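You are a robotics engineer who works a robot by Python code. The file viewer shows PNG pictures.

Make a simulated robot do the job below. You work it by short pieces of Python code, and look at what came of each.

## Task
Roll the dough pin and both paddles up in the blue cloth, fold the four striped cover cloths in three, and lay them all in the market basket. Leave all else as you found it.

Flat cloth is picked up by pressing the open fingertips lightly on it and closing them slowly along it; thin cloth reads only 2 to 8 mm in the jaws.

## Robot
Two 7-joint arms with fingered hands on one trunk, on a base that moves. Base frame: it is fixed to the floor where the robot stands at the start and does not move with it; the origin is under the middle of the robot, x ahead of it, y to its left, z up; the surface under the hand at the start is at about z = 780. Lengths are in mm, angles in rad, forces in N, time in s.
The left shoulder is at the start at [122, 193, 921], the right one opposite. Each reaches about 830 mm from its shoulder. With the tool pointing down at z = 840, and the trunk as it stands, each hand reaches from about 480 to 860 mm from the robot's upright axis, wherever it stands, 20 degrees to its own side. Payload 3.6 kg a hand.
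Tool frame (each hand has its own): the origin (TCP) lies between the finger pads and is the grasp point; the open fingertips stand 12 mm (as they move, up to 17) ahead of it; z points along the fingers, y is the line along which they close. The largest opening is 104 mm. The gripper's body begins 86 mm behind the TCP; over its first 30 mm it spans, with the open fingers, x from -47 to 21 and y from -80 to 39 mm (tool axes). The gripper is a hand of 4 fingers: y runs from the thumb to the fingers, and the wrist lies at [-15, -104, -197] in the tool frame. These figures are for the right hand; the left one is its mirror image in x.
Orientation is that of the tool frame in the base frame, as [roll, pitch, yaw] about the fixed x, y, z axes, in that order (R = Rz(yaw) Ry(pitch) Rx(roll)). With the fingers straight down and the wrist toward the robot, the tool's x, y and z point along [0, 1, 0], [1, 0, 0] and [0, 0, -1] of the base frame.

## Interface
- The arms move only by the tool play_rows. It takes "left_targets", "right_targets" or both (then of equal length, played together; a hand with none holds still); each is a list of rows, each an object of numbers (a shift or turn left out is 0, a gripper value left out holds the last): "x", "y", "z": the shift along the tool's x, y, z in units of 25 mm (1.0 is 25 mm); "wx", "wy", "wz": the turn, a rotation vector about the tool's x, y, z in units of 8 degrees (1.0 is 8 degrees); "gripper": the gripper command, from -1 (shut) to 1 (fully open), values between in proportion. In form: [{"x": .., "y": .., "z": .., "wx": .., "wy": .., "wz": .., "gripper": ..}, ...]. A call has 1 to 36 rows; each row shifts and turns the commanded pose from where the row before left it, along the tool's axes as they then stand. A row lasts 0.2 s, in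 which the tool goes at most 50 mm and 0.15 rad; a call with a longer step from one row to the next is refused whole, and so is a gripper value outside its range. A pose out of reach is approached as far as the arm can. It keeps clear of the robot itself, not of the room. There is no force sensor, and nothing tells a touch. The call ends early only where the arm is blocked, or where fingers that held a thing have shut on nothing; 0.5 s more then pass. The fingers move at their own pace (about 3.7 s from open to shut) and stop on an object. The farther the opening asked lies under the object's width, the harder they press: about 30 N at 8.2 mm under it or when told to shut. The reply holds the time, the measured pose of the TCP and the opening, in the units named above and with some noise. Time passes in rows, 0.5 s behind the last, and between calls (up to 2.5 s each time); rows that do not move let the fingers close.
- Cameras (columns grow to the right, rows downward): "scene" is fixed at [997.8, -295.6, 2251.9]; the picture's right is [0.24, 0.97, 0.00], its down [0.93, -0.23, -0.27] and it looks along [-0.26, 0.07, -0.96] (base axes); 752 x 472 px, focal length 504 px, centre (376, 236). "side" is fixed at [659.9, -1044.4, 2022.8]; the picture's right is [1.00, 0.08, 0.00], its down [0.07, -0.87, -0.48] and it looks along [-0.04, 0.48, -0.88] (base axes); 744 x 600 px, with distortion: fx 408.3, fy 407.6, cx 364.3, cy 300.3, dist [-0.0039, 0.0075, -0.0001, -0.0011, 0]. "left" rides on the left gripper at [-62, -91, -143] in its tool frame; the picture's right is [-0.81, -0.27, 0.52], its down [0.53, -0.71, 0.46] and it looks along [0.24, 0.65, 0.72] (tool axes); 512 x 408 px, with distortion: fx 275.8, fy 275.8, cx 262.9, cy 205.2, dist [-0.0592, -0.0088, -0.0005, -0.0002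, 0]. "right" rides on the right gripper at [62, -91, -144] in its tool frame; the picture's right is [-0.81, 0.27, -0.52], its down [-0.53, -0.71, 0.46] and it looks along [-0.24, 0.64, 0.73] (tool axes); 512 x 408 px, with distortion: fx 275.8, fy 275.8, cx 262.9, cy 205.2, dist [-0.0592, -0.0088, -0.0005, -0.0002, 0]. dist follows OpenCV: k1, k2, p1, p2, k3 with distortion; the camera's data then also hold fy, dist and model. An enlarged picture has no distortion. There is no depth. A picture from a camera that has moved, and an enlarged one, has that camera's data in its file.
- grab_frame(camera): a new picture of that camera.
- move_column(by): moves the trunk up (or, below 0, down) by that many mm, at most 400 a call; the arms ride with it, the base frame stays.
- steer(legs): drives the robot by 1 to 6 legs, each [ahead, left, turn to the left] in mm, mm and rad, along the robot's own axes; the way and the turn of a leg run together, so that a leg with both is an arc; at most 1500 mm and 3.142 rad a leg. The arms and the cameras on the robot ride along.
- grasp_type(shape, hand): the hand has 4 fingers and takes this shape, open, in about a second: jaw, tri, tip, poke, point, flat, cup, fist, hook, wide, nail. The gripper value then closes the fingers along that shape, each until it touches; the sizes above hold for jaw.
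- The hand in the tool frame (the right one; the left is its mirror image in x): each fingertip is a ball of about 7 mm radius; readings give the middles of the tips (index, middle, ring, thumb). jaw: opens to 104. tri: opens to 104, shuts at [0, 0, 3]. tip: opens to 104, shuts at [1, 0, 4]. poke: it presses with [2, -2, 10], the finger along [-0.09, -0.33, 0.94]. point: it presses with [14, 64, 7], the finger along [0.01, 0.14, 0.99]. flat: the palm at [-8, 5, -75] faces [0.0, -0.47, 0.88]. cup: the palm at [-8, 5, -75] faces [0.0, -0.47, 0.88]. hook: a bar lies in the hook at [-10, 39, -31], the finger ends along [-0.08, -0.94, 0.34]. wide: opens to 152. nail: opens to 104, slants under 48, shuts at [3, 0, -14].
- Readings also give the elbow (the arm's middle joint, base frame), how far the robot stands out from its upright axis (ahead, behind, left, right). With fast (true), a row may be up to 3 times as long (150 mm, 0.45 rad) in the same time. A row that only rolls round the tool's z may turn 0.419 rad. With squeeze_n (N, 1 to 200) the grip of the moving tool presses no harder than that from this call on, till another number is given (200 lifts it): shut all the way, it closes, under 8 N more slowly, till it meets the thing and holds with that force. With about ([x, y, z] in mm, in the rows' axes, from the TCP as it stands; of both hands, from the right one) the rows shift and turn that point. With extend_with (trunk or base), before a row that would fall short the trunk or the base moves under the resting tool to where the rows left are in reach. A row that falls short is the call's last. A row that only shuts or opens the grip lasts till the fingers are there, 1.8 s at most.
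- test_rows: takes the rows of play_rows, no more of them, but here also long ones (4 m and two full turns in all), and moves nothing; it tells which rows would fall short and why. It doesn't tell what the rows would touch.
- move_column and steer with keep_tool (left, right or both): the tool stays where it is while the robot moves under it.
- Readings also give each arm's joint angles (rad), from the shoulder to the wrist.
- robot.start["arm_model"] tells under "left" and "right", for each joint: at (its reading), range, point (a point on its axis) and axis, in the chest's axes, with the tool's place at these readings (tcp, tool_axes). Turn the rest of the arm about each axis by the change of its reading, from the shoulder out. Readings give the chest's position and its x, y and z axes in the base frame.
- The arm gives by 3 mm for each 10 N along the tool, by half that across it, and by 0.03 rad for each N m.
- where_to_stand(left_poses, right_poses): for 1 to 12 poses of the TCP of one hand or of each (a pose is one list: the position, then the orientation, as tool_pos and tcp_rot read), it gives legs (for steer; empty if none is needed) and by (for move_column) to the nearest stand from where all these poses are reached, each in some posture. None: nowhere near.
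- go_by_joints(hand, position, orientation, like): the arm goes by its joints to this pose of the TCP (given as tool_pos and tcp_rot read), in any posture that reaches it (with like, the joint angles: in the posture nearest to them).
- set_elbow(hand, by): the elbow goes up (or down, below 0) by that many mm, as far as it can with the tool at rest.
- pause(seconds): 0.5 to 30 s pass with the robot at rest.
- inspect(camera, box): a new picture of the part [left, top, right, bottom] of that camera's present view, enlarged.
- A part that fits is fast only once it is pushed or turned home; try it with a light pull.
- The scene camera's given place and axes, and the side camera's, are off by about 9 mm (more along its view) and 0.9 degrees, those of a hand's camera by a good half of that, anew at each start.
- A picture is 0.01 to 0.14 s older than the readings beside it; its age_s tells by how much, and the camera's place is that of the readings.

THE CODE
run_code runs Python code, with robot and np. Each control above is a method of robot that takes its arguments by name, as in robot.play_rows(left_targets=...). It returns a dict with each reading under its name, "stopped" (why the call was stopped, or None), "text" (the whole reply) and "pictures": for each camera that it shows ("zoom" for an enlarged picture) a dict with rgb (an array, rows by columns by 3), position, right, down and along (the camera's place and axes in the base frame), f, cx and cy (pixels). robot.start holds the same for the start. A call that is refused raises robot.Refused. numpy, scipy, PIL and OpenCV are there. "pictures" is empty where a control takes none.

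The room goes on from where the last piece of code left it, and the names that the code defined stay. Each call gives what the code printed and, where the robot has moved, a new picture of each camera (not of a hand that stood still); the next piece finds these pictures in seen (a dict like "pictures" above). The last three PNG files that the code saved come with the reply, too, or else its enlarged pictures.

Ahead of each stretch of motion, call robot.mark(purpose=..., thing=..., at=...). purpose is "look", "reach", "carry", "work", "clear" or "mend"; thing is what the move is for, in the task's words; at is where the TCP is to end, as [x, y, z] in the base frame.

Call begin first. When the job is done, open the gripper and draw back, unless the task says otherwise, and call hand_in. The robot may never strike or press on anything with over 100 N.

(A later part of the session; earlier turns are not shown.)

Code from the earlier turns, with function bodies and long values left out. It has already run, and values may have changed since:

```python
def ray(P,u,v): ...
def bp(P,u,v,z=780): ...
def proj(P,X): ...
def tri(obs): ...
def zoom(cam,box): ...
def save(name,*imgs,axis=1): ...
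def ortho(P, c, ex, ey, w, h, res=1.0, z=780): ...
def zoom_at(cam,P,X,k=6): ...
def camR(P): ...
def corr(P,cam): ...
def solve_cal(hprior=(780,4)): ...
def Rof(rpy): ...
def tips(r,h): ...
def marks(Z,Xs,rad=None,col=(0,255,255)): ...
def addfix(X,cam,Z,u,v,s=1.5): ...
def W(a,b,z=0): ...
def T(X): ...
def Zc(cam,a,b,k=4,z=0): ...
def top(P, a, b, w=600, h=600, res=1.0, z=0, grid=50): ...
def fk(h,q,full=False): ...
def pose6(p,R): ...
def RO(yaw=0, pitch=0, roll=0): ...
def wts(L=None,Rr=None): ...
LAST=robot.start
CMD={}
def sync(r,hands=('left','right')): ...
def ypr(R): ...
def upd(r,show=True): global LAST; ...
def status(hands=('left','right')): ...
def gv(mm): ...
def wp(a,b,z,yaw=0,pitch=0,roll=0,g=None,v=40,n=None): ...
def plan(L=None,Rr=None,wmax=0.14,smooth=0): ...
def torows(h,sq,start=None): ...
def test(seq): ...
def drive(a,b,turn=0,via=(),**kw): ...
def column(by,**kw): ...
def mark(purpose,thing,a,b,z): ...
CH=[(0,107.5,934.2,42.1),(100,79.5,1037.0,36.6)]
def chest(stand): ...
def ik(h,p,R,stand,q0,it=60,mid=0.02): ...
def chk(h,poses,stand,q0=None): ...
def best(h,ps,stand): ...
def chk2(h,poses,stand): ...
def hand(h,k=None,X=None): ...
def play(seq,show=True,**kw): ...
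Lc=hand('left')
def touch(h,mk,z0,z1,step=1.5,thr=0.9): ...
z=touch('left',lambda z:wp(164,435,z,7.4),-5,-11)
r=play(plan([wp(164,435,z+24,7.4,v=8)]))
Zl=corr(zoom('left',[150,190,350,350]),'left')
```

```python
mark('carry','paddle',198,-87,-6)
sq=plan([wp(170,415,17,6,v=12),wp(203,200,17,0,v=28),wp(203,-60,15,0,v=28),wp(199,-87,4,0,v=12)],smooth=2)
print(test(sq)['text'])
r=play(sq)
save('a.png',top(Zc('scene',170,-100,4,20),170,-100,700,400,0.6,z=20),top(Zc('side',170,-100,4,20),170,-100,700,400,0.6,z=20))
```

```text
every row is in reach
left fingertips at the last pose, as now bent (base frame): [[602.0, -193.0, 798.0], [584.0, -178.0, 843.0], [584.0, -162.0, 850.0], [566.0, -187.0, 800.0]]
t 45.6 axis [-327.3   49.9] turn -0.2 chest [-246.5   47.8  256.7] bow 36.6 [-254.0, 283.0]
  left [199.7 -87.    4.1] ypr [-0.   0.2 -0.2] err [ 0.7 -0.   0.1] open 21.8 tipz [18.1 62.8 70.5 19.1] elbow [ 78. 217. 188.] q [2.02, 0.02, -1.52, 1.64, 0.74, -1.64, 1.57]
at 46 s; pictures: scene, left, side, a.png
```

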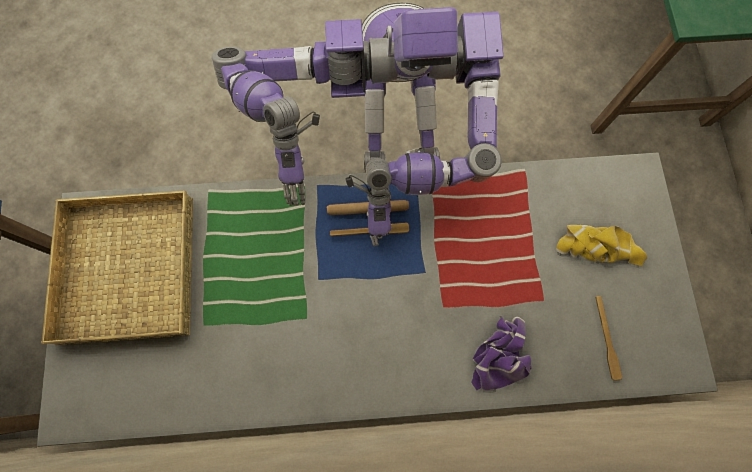

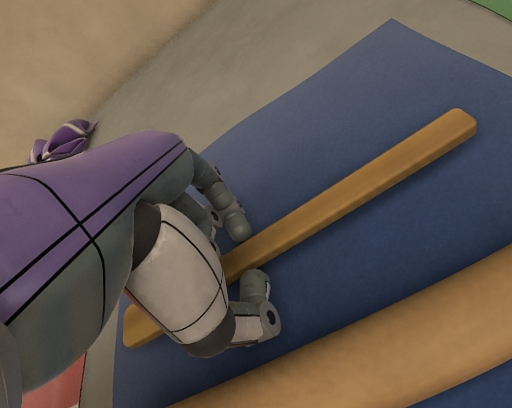

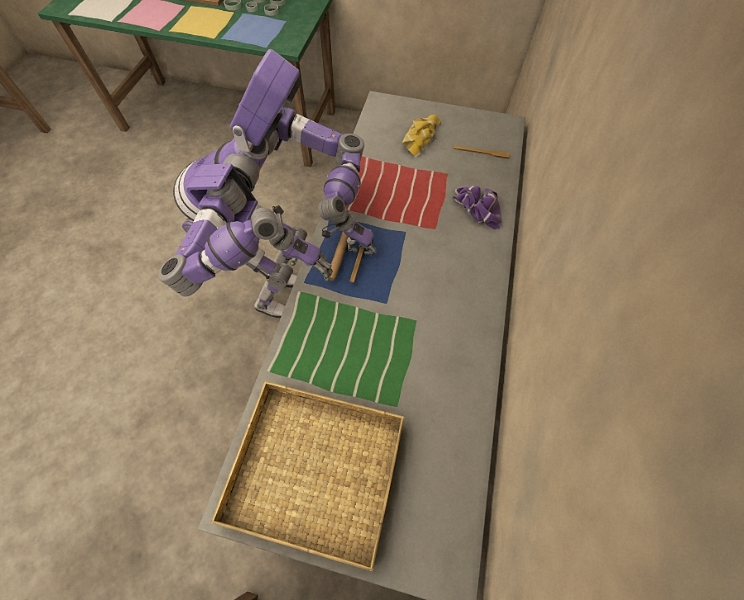

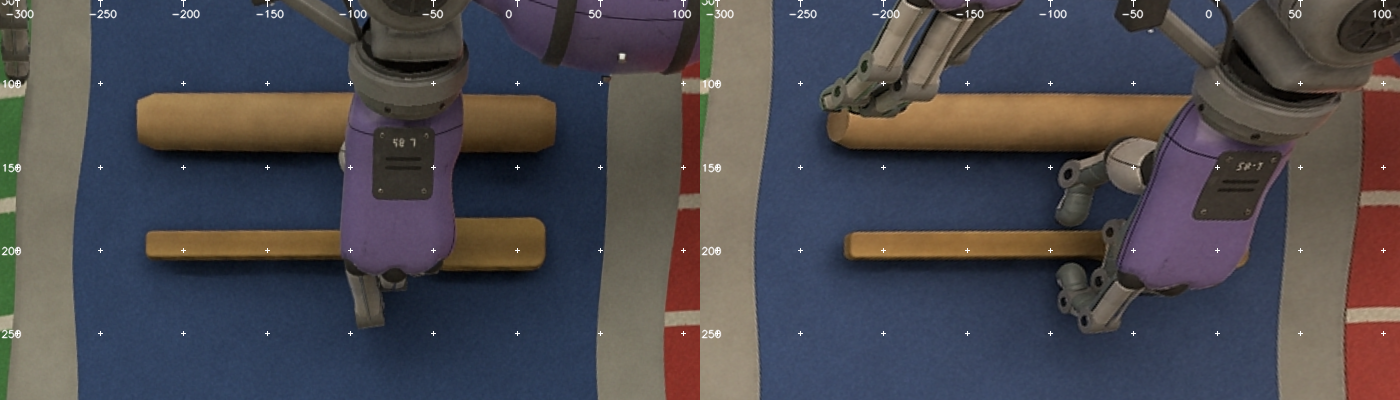

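```python
play(plan([wp(197,-87,-5.5,0,v=4)]),show=False)
mark('clear','paddle',200,-60,80)
play(plan([wp(197,-87,-5.5,0,g=32,n=3),wp(199,-87,25,0,v=12)]))
mark('reach','paddle',573,557,-9)
play(plan([wp(215,-40,80,0,g=38,v=35),wp(260,200,130,-30,v=48)],smooth=1))
save('a.png',top(Zc('scene',170,-100,4,10),170,-100,700,400,0.6,z=10),top(Zc('scene',560,555,5,8),560,555,400,560,0.5,z=8),top(Zc('side',560,555,6,8),560,555,400,560,0.5,z=8))
for st in [(-150,430,-20,100),(-130,430,-10,100),(-150,400,-30,100),(-120,480,0,100)]:
    chk2('left',[(573,557,-9,-92),(573,557,40,-92),(400,500,30,-45),(300,500,30,0)],st)
```

```text
t 48.7 axis [-327.3   49.9] turn -0.2 chest [-246.5   47.8  256.5] bow 36.6 [-254.0, 283.0]
  left [198.7 -87.6  24.8] ypr [-0.1  0.2 -0.2] err [-0.3 -0.6 -0.2] open 31.9 tipz [38.7 71.9 81.1 39.6] elbow [ 80. 216. 200.] q [2.06, 0.02, -1.49, 1.65, 0.78, -1.67, 1.56]
t 51.0 axis [-327.3   49.9] turn -0.2 chest [-246.7   47.6  257.4] bow 36.5 [-254.0, 283.0]
  left [260.  199.5 130.3] ypr [-30.4   0.2  -0.1] err [-0.  -0.5  0.3] open 37.1 tipz [143.6 177.  186.6 145. ] elbow [-11. 465. 234.] q [2.1, 0.89, -1.17, 1.82, 1.34, -1.29, 0.38]
left (-150, 430, -20, 100)
    (573, 557, -9, -92) err 0 margin 0.44 dist 594 elbow [302. 664. 189.] [1.92, 0.69, -0.88, 0.53, 1.67, -1.57, -1.49]
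    (573, 557, 40, -92) err 0 margin 0.37 dist 592 elbow [303. 670. 210.] [2.0, 0.72, -0.9, 0.58, 1.68, -1.64, -1.42]
    (400, 500, 30, -45) err 0 margin 0.34 dist 332 elbow [187. 831. 203.] [1.56, 1.35, -0.91, 2.17, 1.24, -1.06, 0.39]
    (300, 500, 30, 0) err 95 margin 0.00 dist 242 elbow [218. 806. 208.] [1.86, 1.25, -1.29, 2.51, 0.83, -1.74, 1.67]
left (-130, 430, -10, 100)
    (573, 557, -9, -92) err 1 margin 0.38 dist 599 elbow [302. 661. 197.] [1.99, 0.44, -0.94, 0.42, 1.64, -1.56, -1.51]
    (573, 557, 40, -92) err 0 margin 0.39 dist 597 elbow [303. 669. 217.] [2.06, 0.46, -0.94, 0.48, 1.65, -1.62, -1.43]
    (400, 500, 30, -45) err 0 margin 0.37 dist 340 elbow [198. 832. 169.] [1.68, 1.06, -0.99, 2.14, 1.17, -1.19, 0.4]
    (300, 500, 30, 0) err 56 margin 0.00 dist 242 elbow [239. 802. 227.] [2.13, 0.96, -1.57, 2.51, 0.86, -1.73, 1.77]
left (-150, 400, -30, 100)
    (573, 557, -9, -92) err 0 margin 0.42 dist 583 elbow [302. 660. 183.] [1.74, 1.04, -0.79, 0.71, 1.78, -1.58, -1.49]
    (573, 557, 40, -92) err 0 margin 0.35 dist 580 elbow [304. 663. 203.] [1.85, 1.06, -0.8, 0.74, 1.77, -1.66, -1.42]
    (400, 500, 30, -45) err 0 margin 0.28 dist 315 elbow [157. 799. 301.] [1.38, 1.84, -0.94, 2.24, 1.44, -0.68, 0.3]
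    (300, 500, 30, 0) err 185 margin 0.00 dist 242 elbow [137. 808. 189.] [-0.34, 1.26, 0.94, 2.51, 0.81, -1.64, 1.43]
left (-120, 480, 0, 100)
    (573, 557, -9, -92) err 21 margin 0.00 dist 601 elbow [288. 650. 233.] [2.11, -0.01, -0.77, 0.03, 1.4, -1.5, -1.62]
    (573, 557, 40, -92) err 18 margin 0.00 dist 601 elbow [288. 648. 257.] [2.19, -0.01, -0.84, 0.03, 1.48, -1.57, -1.58]
    (400, 500, 30, -45) err 0 margin 0.51 dist 372 elbow [214. 811.  95.] [1.58, 0.53, -0.86, 2.01, 0.95, -1.48, 0.34]
    (300, 500, 30, 0) err 1 margin 0.11 dist 271 elbow [258. 795. 183.] [1.98, 0.49, -1.43, 2.4, 0.81, -1.9, 1.73]
at 51 s; pictures: scene, left, side, a.png
```

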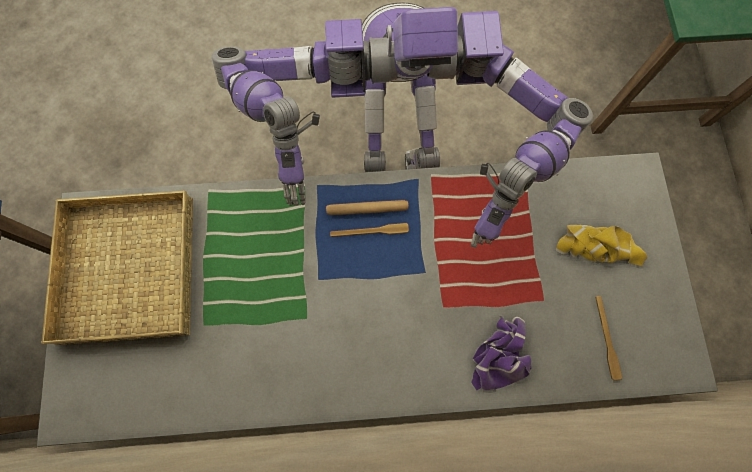

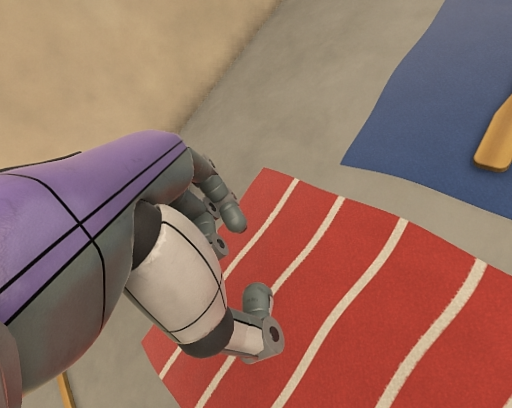

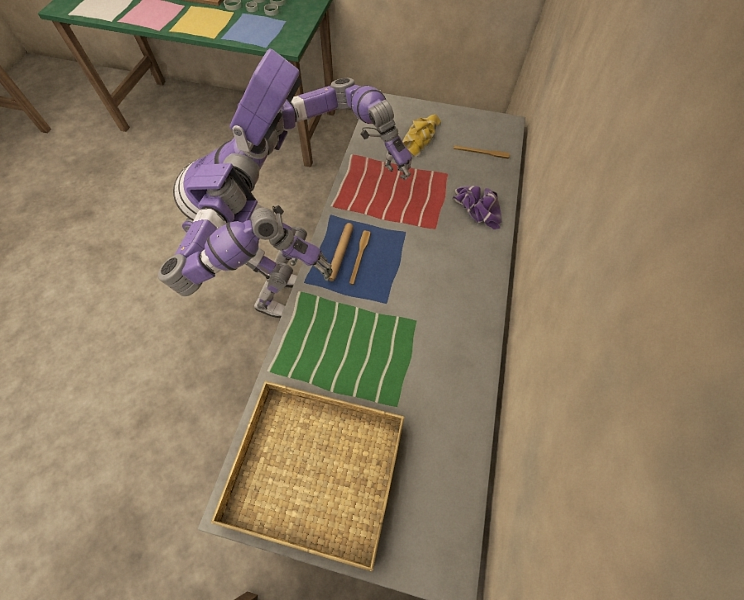

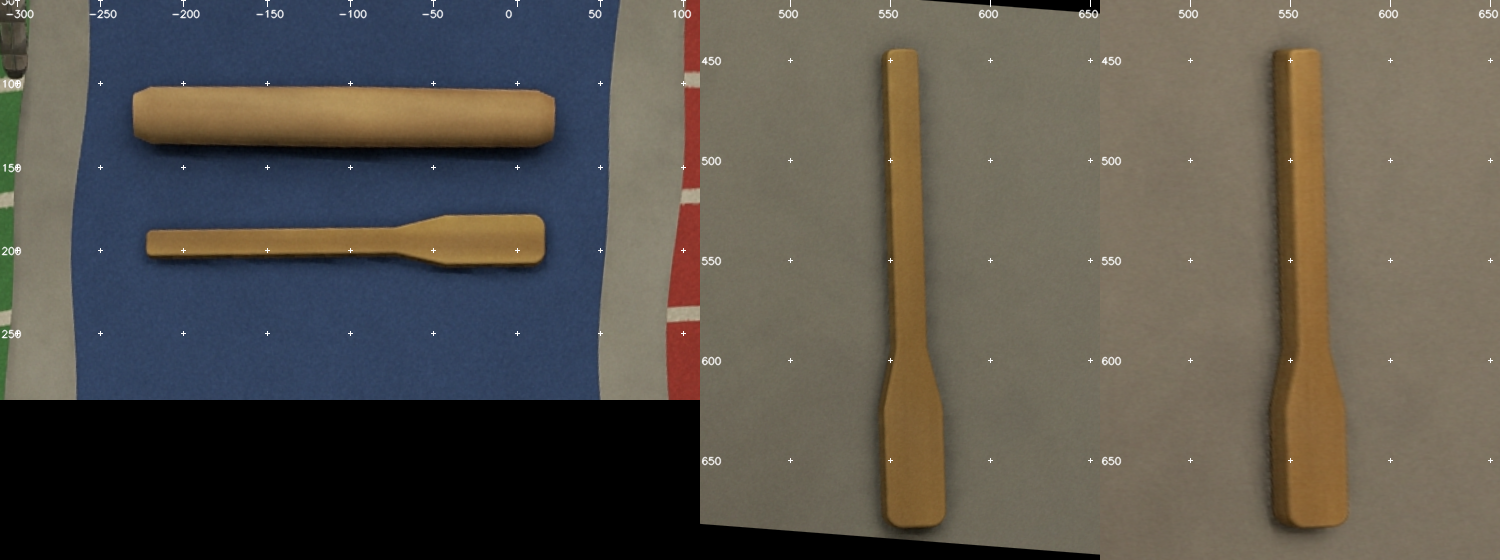

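```python
mark('reach','paddle',578,559.5,-9)
drive(-138,410,-25)
sq=plan([wp(560,530,70,-85,v=48),wp(577,559.5,25,-88.4,v=22)],smooth=1)
print(test(sq)['text'])
r=play(sq)
Lc=hand('left')
save('a.png',top(Lc,560,555,400,560,0.5,z=10),top(Zc('side',560,555,6,10),560,555,400,560,0.5,z=10))
```

```text
t 54.8 axis [-141.9  398.4] turn -25.3 chest [-69.4 365.8 257.4] bow 36.6 [-254.0, 282.0]
  left [454.1 287.4 129.6] ypr [-55.3   0.1   0. ] err [0. 0. 0.] open 37.1 tipz [142.8 176.3 186.  144.4] elbow [320. 642. 234.] q [2.1, 0.89, -1.17, 1.82, 1.34, -1.3, 0.39]
  right [ 92.  -83.  169.6] ypr [-25.4   0.   -0. ] err [0. 0. 0.] open 103.8 tipz [166.6 166.  169.  166.7] elbow [-270.  -99.  252.] q [2.51, 1.65, -1.37, 2.31, 1.49, -1.44, 0.67]
every row is in reach
left fingertips at the last pose, as now bent (base frame): [[1060.0, 362.0, 820.0], [1075.0, 391.0, 853.0], [1091.0, 391.0, 862.0], [1067.0, 415.0, 821.0]]
t 57.1 axis [-142.1  398.3] turn -25.3 chest [-69.7 365.7 257.2] bow 36.6 [-254.0, 282.0]
  left [577.  559.6  25.2] ypr [-88.4   0.    0.1] err [0.  0.1 0.2] open 37.1 tipz [38.4 71.9 81.6 40. ] elbow [301. 681. 206.] q [1.92, 1.01, -1.03, 0.78, 1.89, -1.53, -1.37]
at 57 s; pictures: scene, right, left, side, a.png
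```

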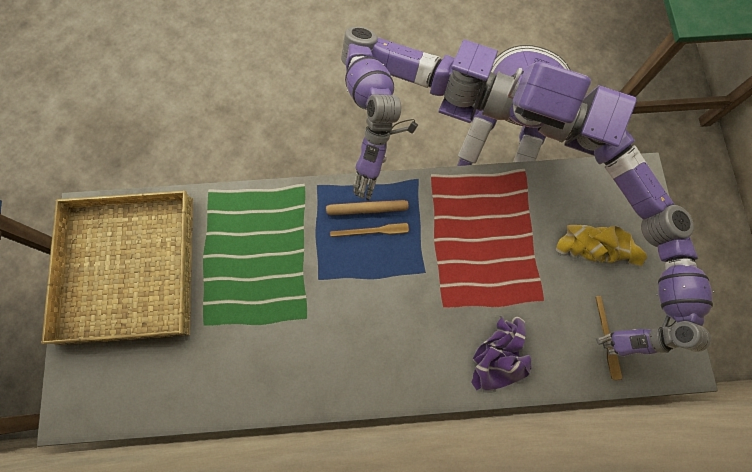

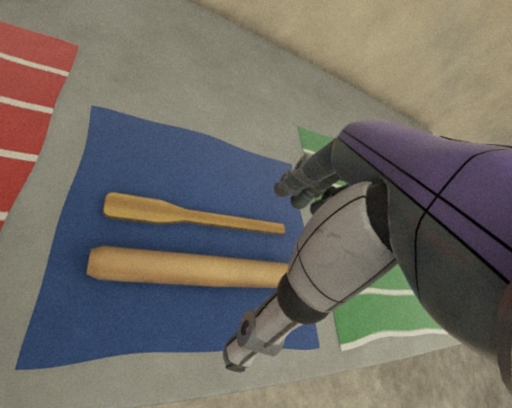

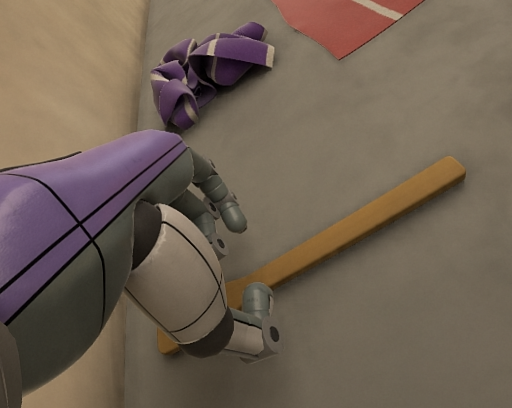

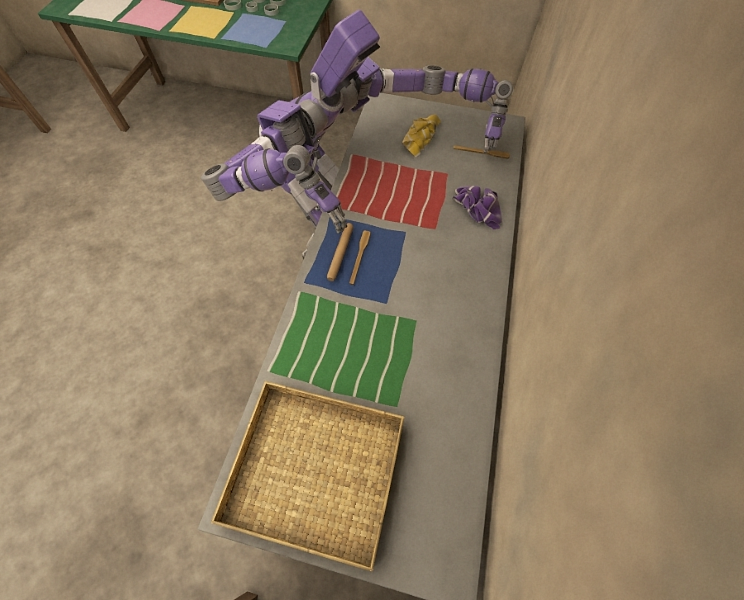

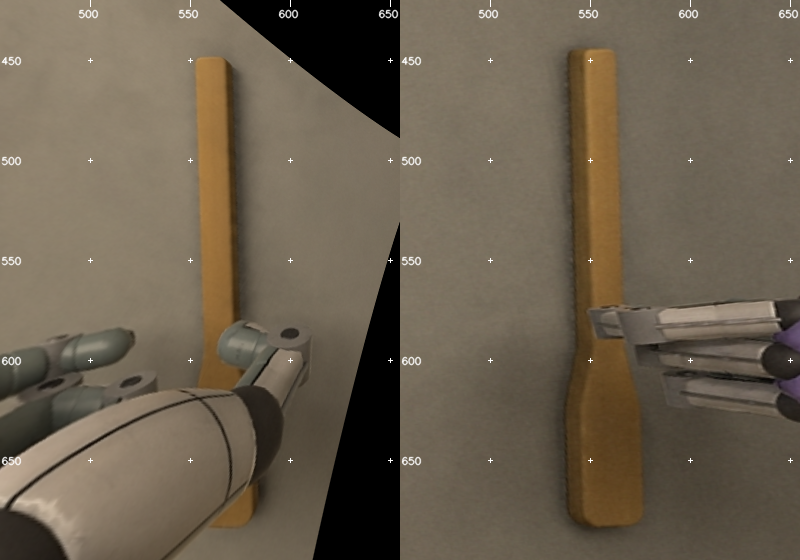

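```python
play(plan([wp(579,562,4,-88.4,v=11),wp(579,562,-6.5,-88.4,v=4)]),show=False)
z=touch('left',lambda z:wp(579,562,z,-88.4),-9,-12)
r=play(plan([wp(579,562,z,-88.4,g=0,n=1)]),squeeze_n=6); print(r['left_fingertips'])
mark('carry','paddle',197,-87,5)
r=play(plan([wp(579,562,z+24,-88.4,v=8)])); print(r['left_fingertips'])
```

```text
z -9.0 err 1.1
t 60.4 axis [-142.1  398.4] turn -25.3 chest [-69.7 365.7 257.2] bow 36.6 [-254.0, 282.0]
  left [579.2 562.   -7.8] ypr [-88.3  -0.1   0.1] err [0.2 0.  1.2] open 21.2 tipz [ 5.7 43.9 52.4  7.8] elbow [302. 676. 193.] q [1.86, 0.99, -1.02, 0.72, 1.89, -1.49, -1.44]
[[-3.4, 18.0, -13.5], [9.0, -3.6, -51.7], [24.6, -7.1, -60.1], [-2.3, -20.7, -15.6]]
t 61.4 axis [-142.1  398.3] turn -25.3 chest [-69.7 365.7 257.2] bow 36.6 [-254.0, 282.0]
  left [578.9 562.   15.9] ypr [-88.3  -0.1   0.2] err [-0.1 -0.   0.9] open 20.6 tipz [29.6 73.4 82.3 30.4] elbow [301. 679. 202.] q [1.9, 1.0, -1.01, 0.75, 1.88, -1.53, -1.4]
[[-3.3, 16.6, -13.7], [9.0, -2.9, -57.5], [25.3, -5.1, -66.3], [-2.8, -20.5, -14.5]]
at 61 s; pictures: scene, left, side
```

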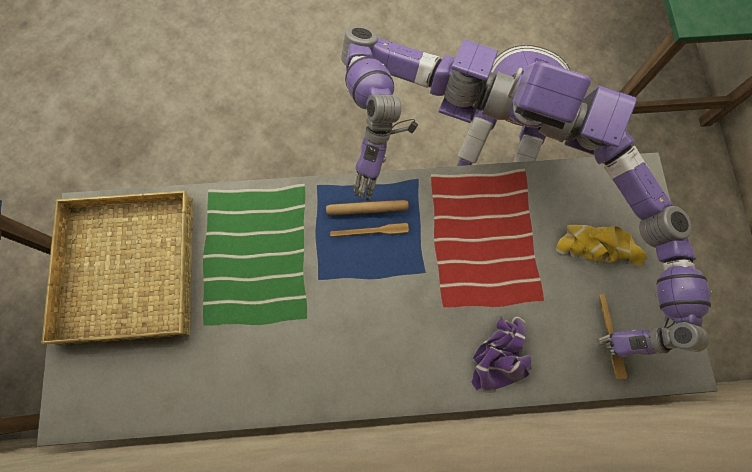

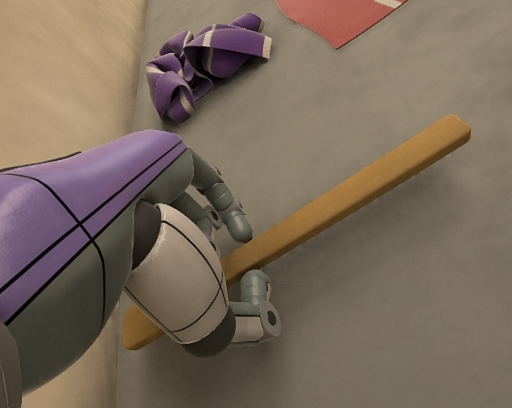

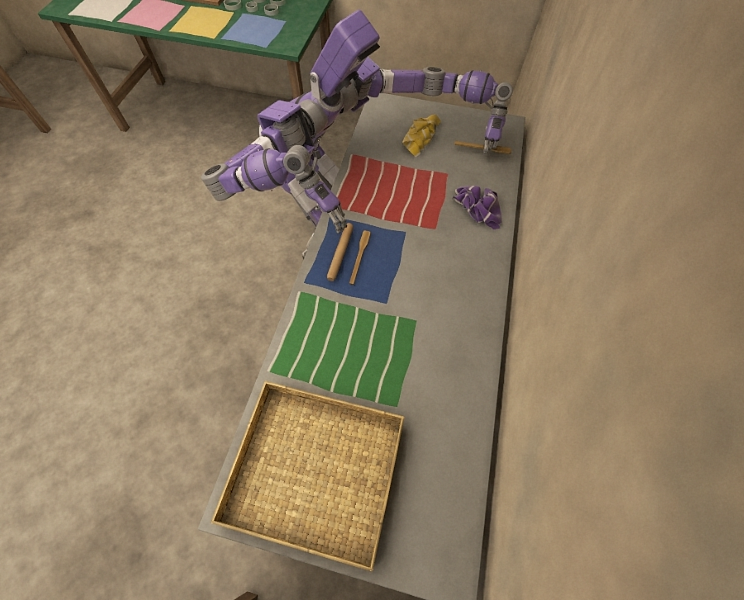

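```python
for st in [(-235,-102,0,300),(-290,-102,0,220)]:
    chk2('left',[(197,-87,5,0),(45,20,12,0),(160,20,150,0,-10),(290,20,20,0,-30),(425,20,12,0),(290,20,150,0,10),(170,20,20,0,30)],st)
```

```text
left (-235, -102, 0, 300)
    (197, -87, 5, 0) err 0 margin 0.62 dist 414 elbow [  5. 202. 237.] [1.17, 0.45, -1.42, 1.82, 0.15, -1.39, 1.41]
    (45, 20, 12, 0) err 0 margin 0.16 dist 284 elbow [-114.  316.  251.] [0.8, 0.9, -1.4, 2.36, -0.16, -1.44, 1.49]
    (160, 20, 150, 0, -10) err 0 margin 0.23 dist 304 elbow [  3. 310. 346.] [1.49, 0.87, -1.32, 2.28, 0.75, -1.56, 1.34]
    (290, 20, 20, 0, -30) err 0 margin 0.71 dist 537 elbow [ 64. 193. 307.] [1.48, 0.42, -1.3, 1.13, 1.03, -1.3, 0.71]
    (425, 20, 12, 0) err 0 margin 0.69 dist 572 elbow [ 71. 153. 296.] [1.45, 0.29, -1.26, 0.84, 0.63, -0.79, 0.77]
    (290, 20, 150, 0, 10) err 0 margin 0.51 dist 373 elbow [ 12. 288. 322.] [1.41, 0.77, -1.26, 2.0, 0.37, -1.31, 1.24]
    (170, 20, 20, 0, 30) err 0 margin 0.47 dist 364 elbow [-122.  292.  224.] [0.71, 0.79, -1.28, 2.04, -0.74, -1.19, 1.64]
left (-290, -102, 0, 220)
    (197, -87, 5, 0) err 0 margin 0.51 dist 395 elbow [ 11. 206. 201.] [1.46, 0.47, -1.4, 1.91, 0.37, -1.5, 1.38]
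    (45, 20, 12, 0) err 9 margin 0.00 dist 242 elbow [-276.  167.   69.] [0.27, 0.28, -0.4, 2.51, -0.14, -1.61, 0.46]
    (160, 20, 150, 0, -10) err 0 margin 0.31 dist 323 elbow [ -4. 304. 314.] [1.81, 0.84, -1.27, 2.21, 1.01, -1.62, 1.28]
    (290, 20, 20, 0, -30) err 0 margin 0.58 dist 543 elbow [ 53. 187. 267.] [1.72, 0.4, -1.29, 1.1, 1.13, -1.43, 0.66]
    (425, 20, 12, 0) err 0 margin 0.68 dist 573 elbow [ 58. 150. 253.] [1.68, 0.28, -1.22, 0.83, 0.75, -0.91, 0.65]
    (290, 20, 150, 0, 10) err 0 margin 0.57 dist 386 elbow [  6. 281. 282.] [1.7, 0.74, -1.22, 1.95, 0.59, -1.38, 1.14]
    (170, 20, 20, 0, 30) err 0 margin 0.28 dist 315 elbow [-117.  306.  170.] [0.99, 0.85, -1.26, 2.24, -0.48, -1.3, 1.48]
at 61 s; pictures: none, as the robot has not moved
```

```python
sq=plan([wp(570,550,60,-85,v=15),wp(440,400,70,-50,v=28),wp(345,262,55,-25.3,v=25)],smooth=2,wmax=0.1)
print(test(sq)['text'])
r=play(sq)
if not r['stopped']:
    drive(-255,-102,0)
    column(180,keep_tool='both')
    x,y,hd=LAST['robot x, y, heading']; cp=np.array(LAST['chest position'])
    CH.append((280,np.hypot(cp[0]-x,cp[1]-y),cp[2],np.degrees(np.arccos(LAST['chest axes'][2][2])))); print(CH)
```

```text
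every row is in reach
left fingertips at the last pose, as now bent (base frame): [[799.0, 121.0, 849.0], [790.0, 142.0, 894.0], [797.0, 156.0, 902.0], [769.0, 142.0, 851.0]]
t 65.8 axis [-142.1  398.4] turn -25.3 chest [-69.7 365.8 257.5] bow 36.5 [-254.0, 282.0]
  left [345.  262.   55.5] ypr [-25.4   0.3   0.1] err [-0.   0.   0.5] open 20.3 tipz [ 69.3 113.  121.8  69.9] elbow [329. 593. 187.] q [1.94, 0.72, -1.25, 2.25, 0.84, -1.71, 1.36]
t 70.7 axis [-254.9  -97.3] turn -0.4 chest [-176.6  -98.3  257.5] bow 36.5 [-254.0, 282.0]
  left [243.1 -16.9  55.5] ypr [-0.5  0.3  0.1] err [0. 0. 0.] open 20.3 tipz [ 70.  113.  121.8  69.7] elbow [ 89. 277. 187.] q [1.94, 0.72, -1.25, 2.25, 0.84, -1.71, 1.36]
  right [ 159.4 -436.9  169.6] ypr [-0.4 -0.   0.1] err [0. 0. 0.] open 103.8 tipz [166.6 166.  168.9 166.7] elbow [-162. -604.  252.] q [2.51, 1.65, -1.37, 2.31, 1.49, -1.44, 0.67]
t 74.1 axis [-255.   -97.2] turn -0.4 chest [-211.6  -97.8  430.5] bow 25.1 [-434.0, 102.0]
  left [242.9 -16.7  54.8] ypr [-0.5  0.2  0.1] err [0. 0. 0.] open 20.3 tipz [ 67.9 112.3 121.1  69.5] elbow [ 38. 267. 298.] q [1.51, 0.68, -1.54, 1.96, 0.46, -1.32, 1.42]
  right [ 159.4 -436.7  168.7] ypr [-0.5 -0.1  0. ] err [0. 0. 0.] open 103.8 tipz [165.6 165.  168.  165.9] elbow [-186. -603.  414.] q [2.13, 1.63, -1.9, 2.29, 0.95, -0.95, 0.86]
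[(0, 107.5, 934.2, 42.1), (100, 79.5, 1037.0, 36.6), (280, np.float64(43.40656632354143), np.float64(1211.5), np.float64(25.05522798776686))]
at 74 s; pictures: scene, right, left, side
```

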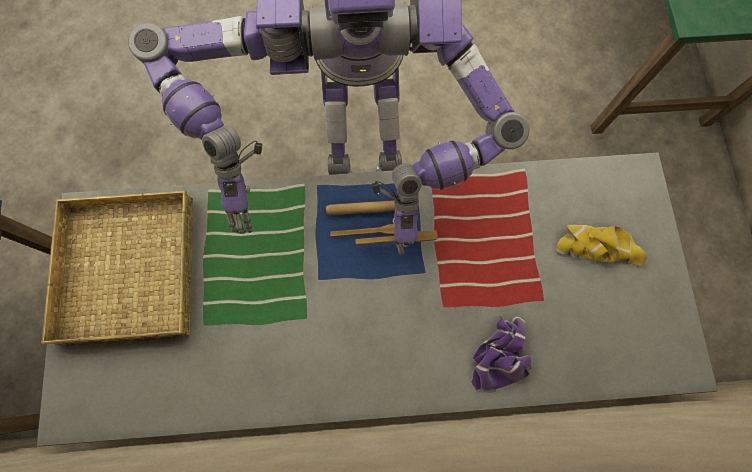

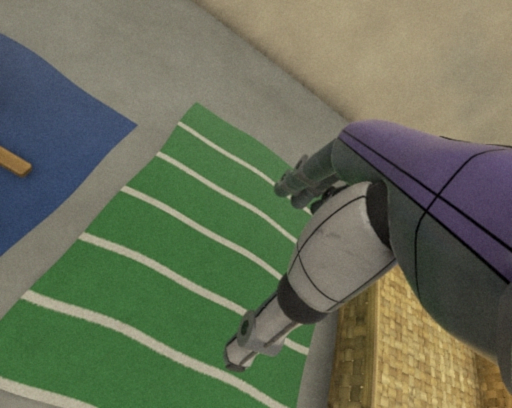

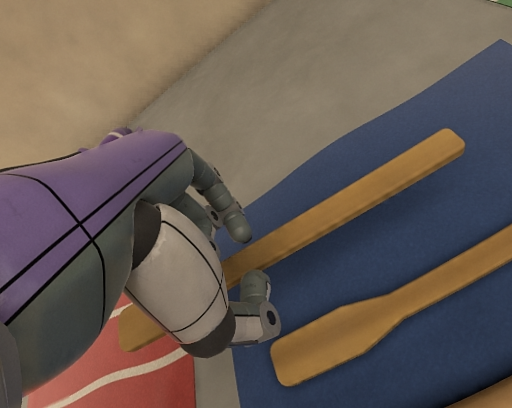

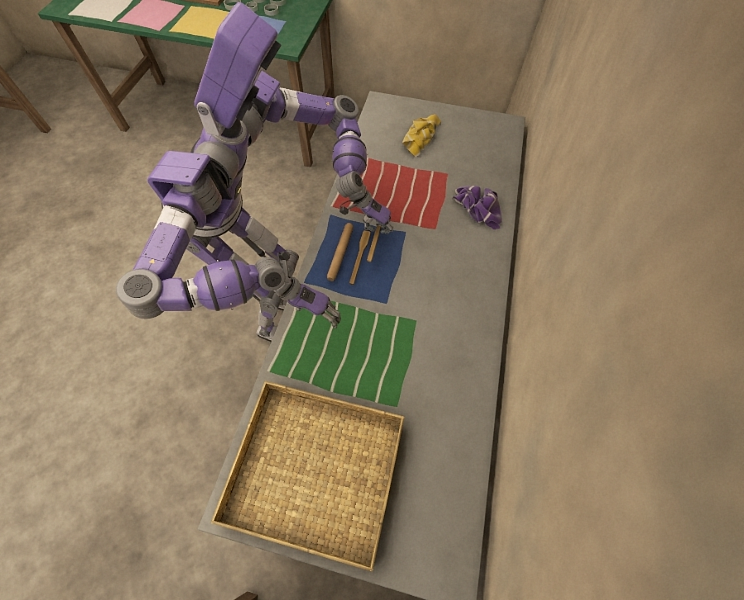

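```python
mark('carry','paddle',197,-87,4)
r=play(plan([wp(203,-80,25,0,v=25),wp(197,-87,10,0.3,v=8)],smooth=1))
Lc=hand('left')
save('a.png',top(Zc('scene',170,-100,6,25),170,-100,760,330,0.4,z=25),top(Zc('side',170,-100,6,25),170,-100,760,330,0.4,z=25),axis=0)
```

```text
t 75.9 axis [-255.   -97.2] turn -0.4 chest [-211.4  -97.7  430. ] bow 25.1 [-434.0, 102.0]
  left [197.3 -86.9  10.3] ypr [0.5 0.1 0.1] err [0.3 0.1 0.3] open 20.6 tipz [23.3 67.8 76.6 25.3] elbow [ 47. 209. 254.] q [1.4, 0.47, -1.61, 1.92, 0.3, -1.45, 1.58]
at 76 s; pictures: scene, left, side, a.png
```

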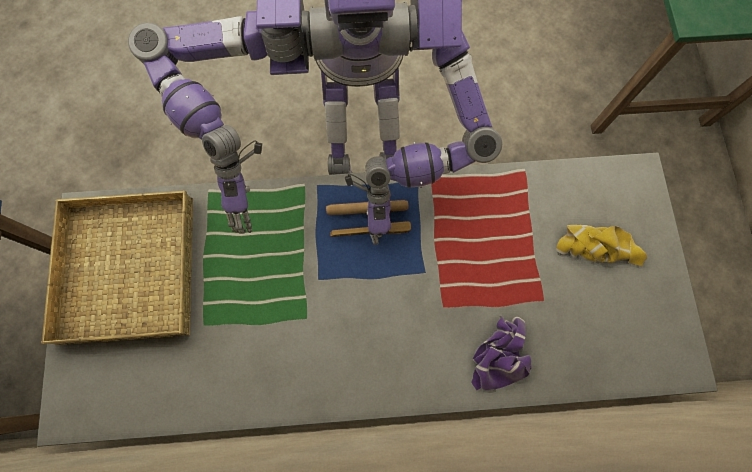

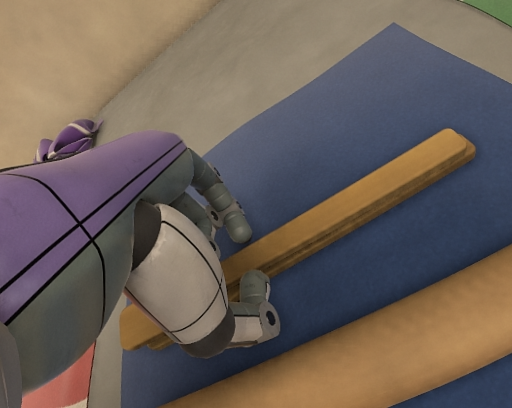

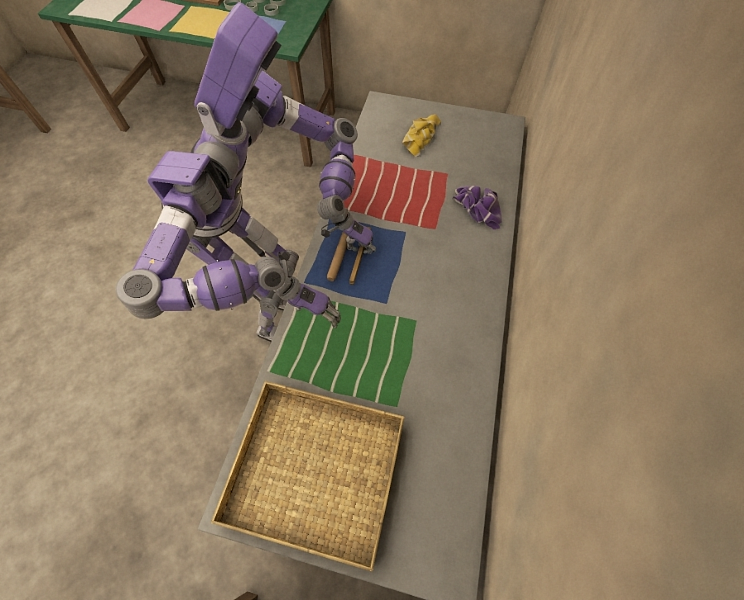

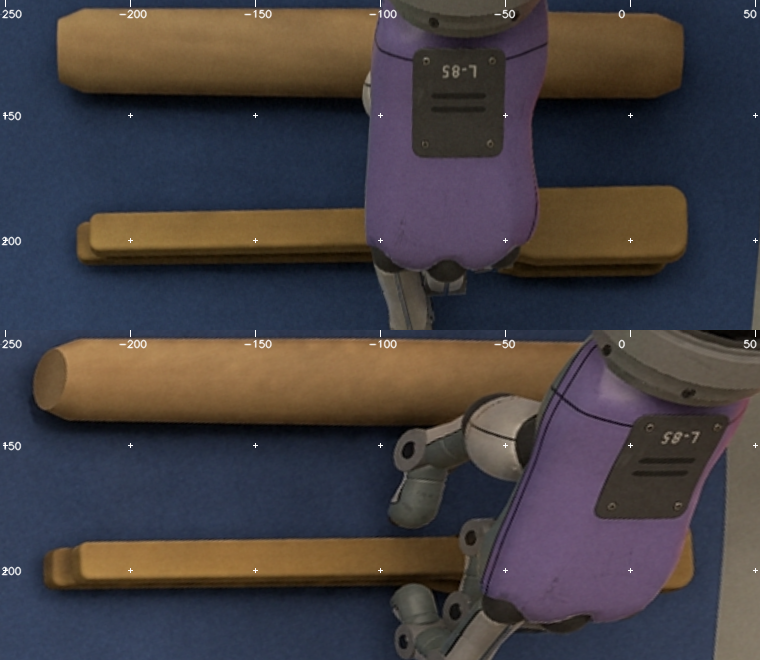

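```python
play(plan([wp(197,-91,3.2,0.3,v=3.5)]),show=False)
mark('clear','paddle',197,-95,70)
play(plan([wp(197,-91,3.2,0.3,g=33,n=3),wp(198,-91,30,0.3,v=12),wp(190,-98,72,0,-14,v=25)]),show=False)
r=robot.grasp_type(shape='jaw',hand='left'); upd(r); print(r['left_fingertips'])
save('a.png',top(Zc('scene',170,-100,6,20),170,-100,760,330,0.4,z=20),top(Zc('side',170,-100,6,20),170,-100,760,330,0.4,z=20),axis=0)
```

```text
t 80.5 axis [-255.   -97.2] turn -0.4 chest [-211.6  -97.8  430.7] bow 25.0 [-434.0, 102.0]
  left [190.4 -97.9  72.6] ypr [  0.  -13.7  -0.1] err [0.4 0.1 0.6] open 95.1 tipz [56.5 54.7 59.1 83.9] elbow [ 70. 199. 286.] q [1.51, 0.44, -1.45, 1.91, 0.72, -1.57, 1.43]
  right [ 159.5 -436.7  169.8] ypr [-0.5 -0.   0. ] err [0.1 0.  1.1] open 103.8 tipz [166.8 166.2 169.2 166.9] elbow [-186. -603.  414.] q [2.13, 1.63, -1.9, 2.29, 0.95, -0.95, 0.86]
[[-4.7, 57.8, 2.5], [11.2, 55.0, 5.0], [28.5, 50.7, 1.5], [-2.0, -57.9, 2.5]]
at 81 s; pictures: scene, left, side, a.png
```

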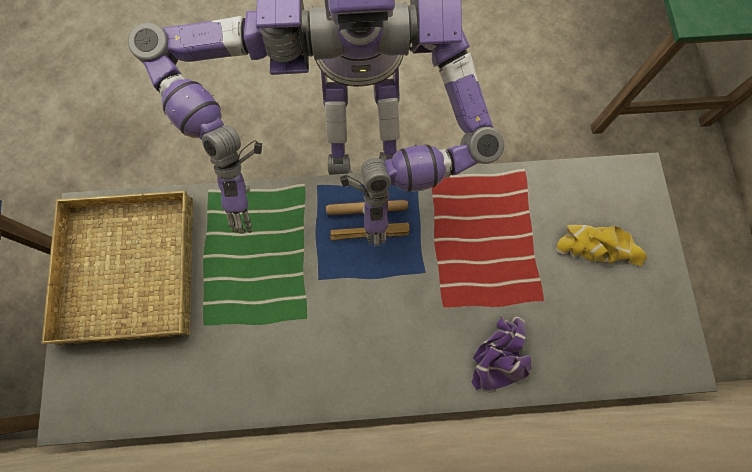

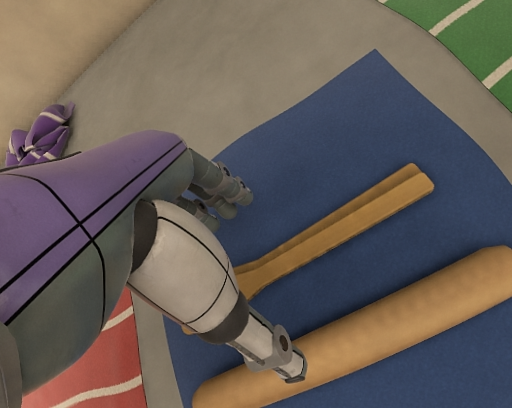

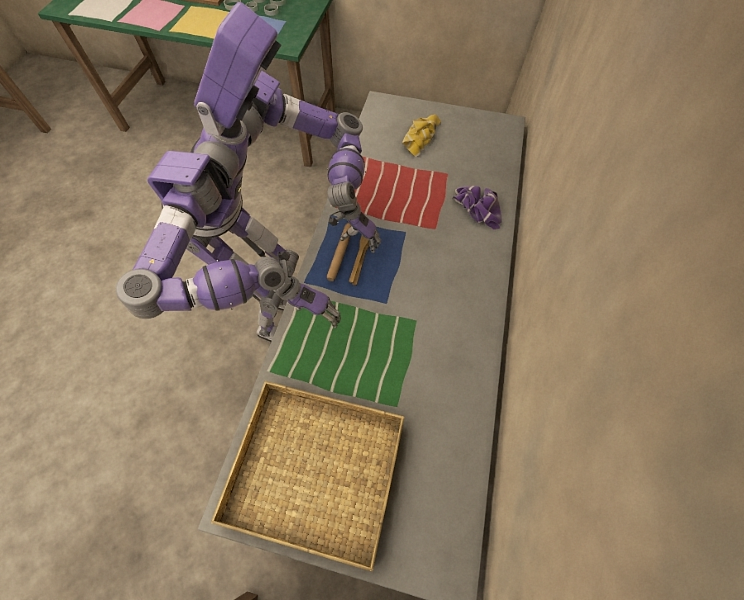

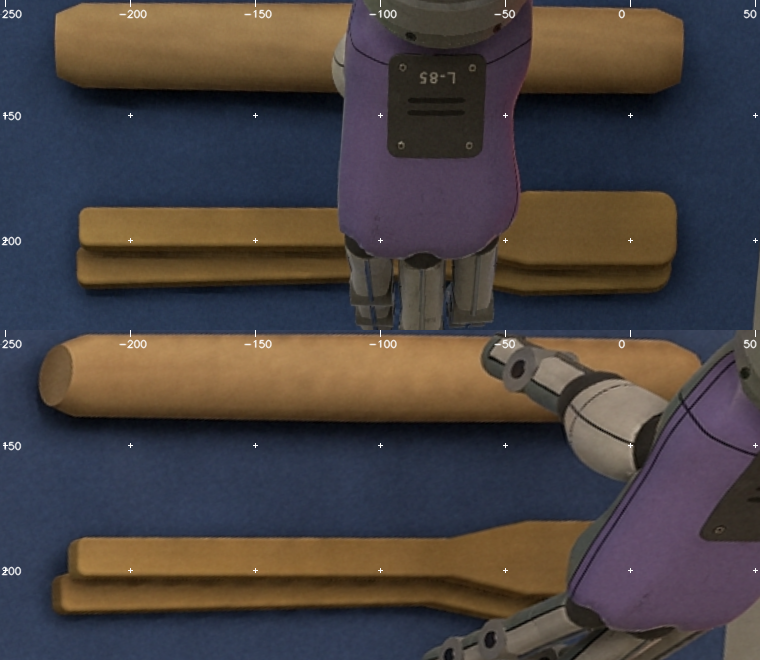

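```python
def wpf(a,b,z,yaw=0,pitch=0,roll=0,off=(0,0,0),**k):
    # waypoint that puts the tool point 'off' at (a,b,z)
    R=RO(yaw,pitch,roll); w=wp(a,b,z,yaw,pitch,roll,**k); w['p']=w['p']-R@np.array(off,float); return w
mark('work','paddles and dough pin',135,-100,16)
fo=(0,58.6,4)
sq=plan([wpf(235,-100,22,0,-22,off=fo,g=104,v=20),wpf(232,-100,10.8,0,-22,off=fo,v=6),wpf(208,-100,10.8,0,-17,off=fo,v=6),wpf(204,-100,10.8,0,-3,off=fo,v=6,n=4)])
print(test(sq)['text'])
play(sq,squeeze_n=5)
save('a.png',top(Zc('scene',170,-100,4,20),170,-100,760,500,0.5,z=20),top(Zc('side',170,-100,4,20),170,-100,760,500,0.5,z=20))
```

```text
every row is in reach
left fingertips at the last pose, as now bent (base frame): [[586.0, -206.0, 793.0], [589.0, -190.0, 792.0], [588.0, -173.0, 794.0], [473.0, -182.0, 800.0]]
t 83.8 axis [-255.   -97.2] turn -0.4 chest [-211.6  -97.7  430.9] bow 25.0 [-434.0, 102.0]
  left [145.6 -99.7  18.6] ypr [ 0.1 -3.  -0.1] err [-0.1  0.3  0.7] open 94.8 tipz [11.9 11.1 14.  20.4] elbow [ 46. 203. 249.] q [1.38, 0.45, -1.64, 2.04, 0.32, -1.57, 1.64]
at 84 s; pictures: scene, left, side, a.png
```

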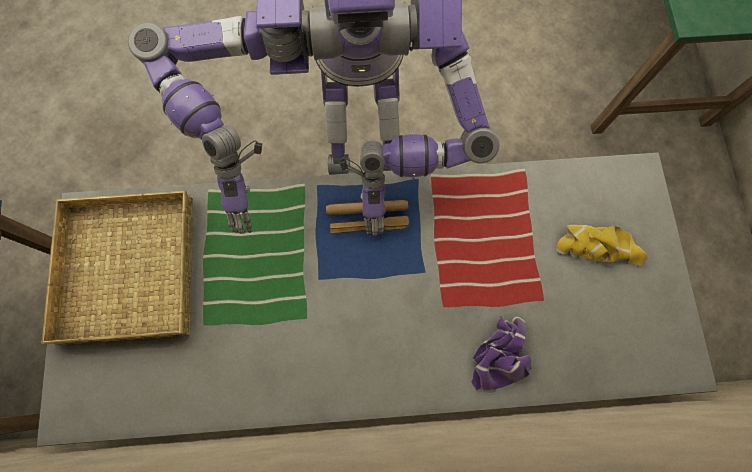

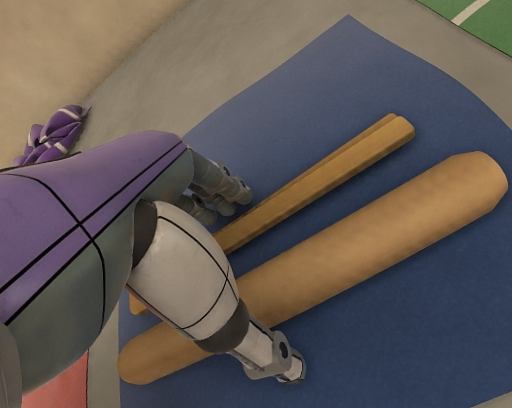

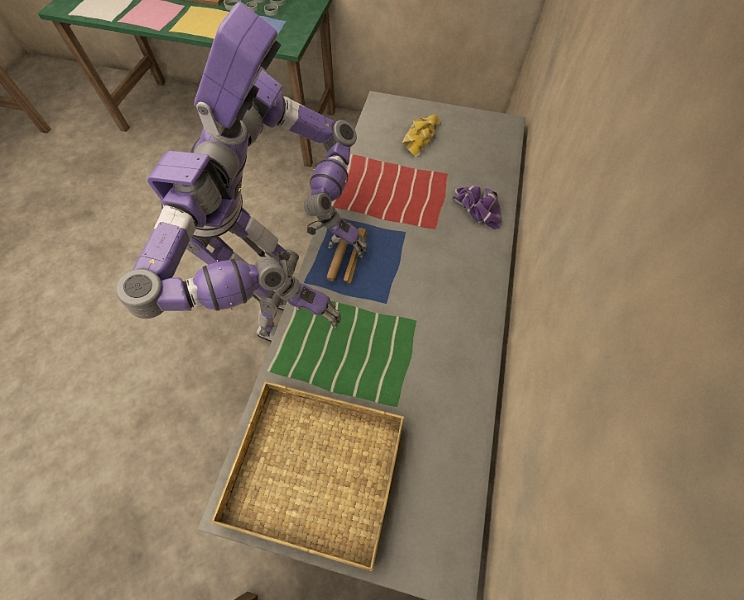

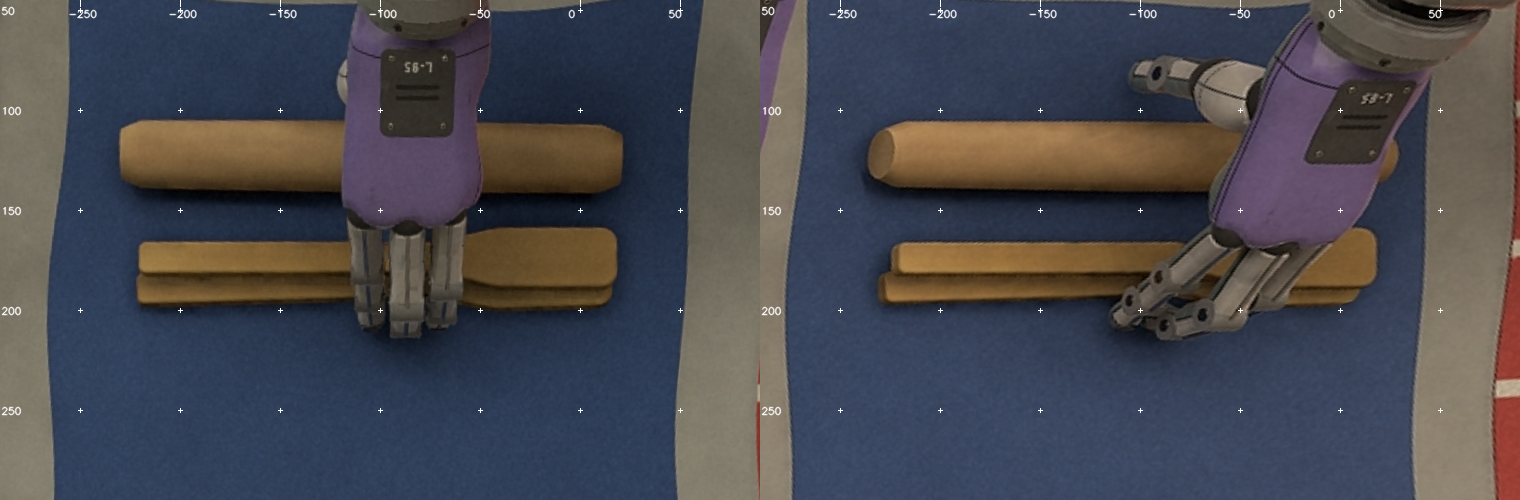

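```python
r=play(plan([wp(135,-100,17.5,0,-3.5,g=(92,56),n=12),wp(135,-100,17.5,0,-3.5,n=2)]),squeeze_n=5); print(r['left_fingertips'])
save('a.png',top(Zc('scene',170,-100,4,20),170,-100,760,500,0.5,z=20),top(Zc('side',170,-100,4,20),170,-100,760,500,0.5,z=20))
```

```text
t 89.1 axis [-255.   -97.2] turn -0.4 chest [-211.6  -97.7  430.9] bow 25.0 [-434.0, 102.0]
  left [134.9 -99.6  17.5] ypr [-0.  -3.2 -0.1] err [-0.1  0.4  0. ] open 62.3 tipz [12.2 11.4 14.5 16.3] elbow [ 43. 204. 245.] q [1.36, 0.46, -1.64, 2.07, 0.3, -1.6, 1.65]
[[-5.6, 36.9, 3.3], [11.0, 41.4, 3.8], [27.4, 39.4, 0.8], [-1.2, -35.6, 3.2]]
at 89 s; pictures: scene, left, side, a.png
```

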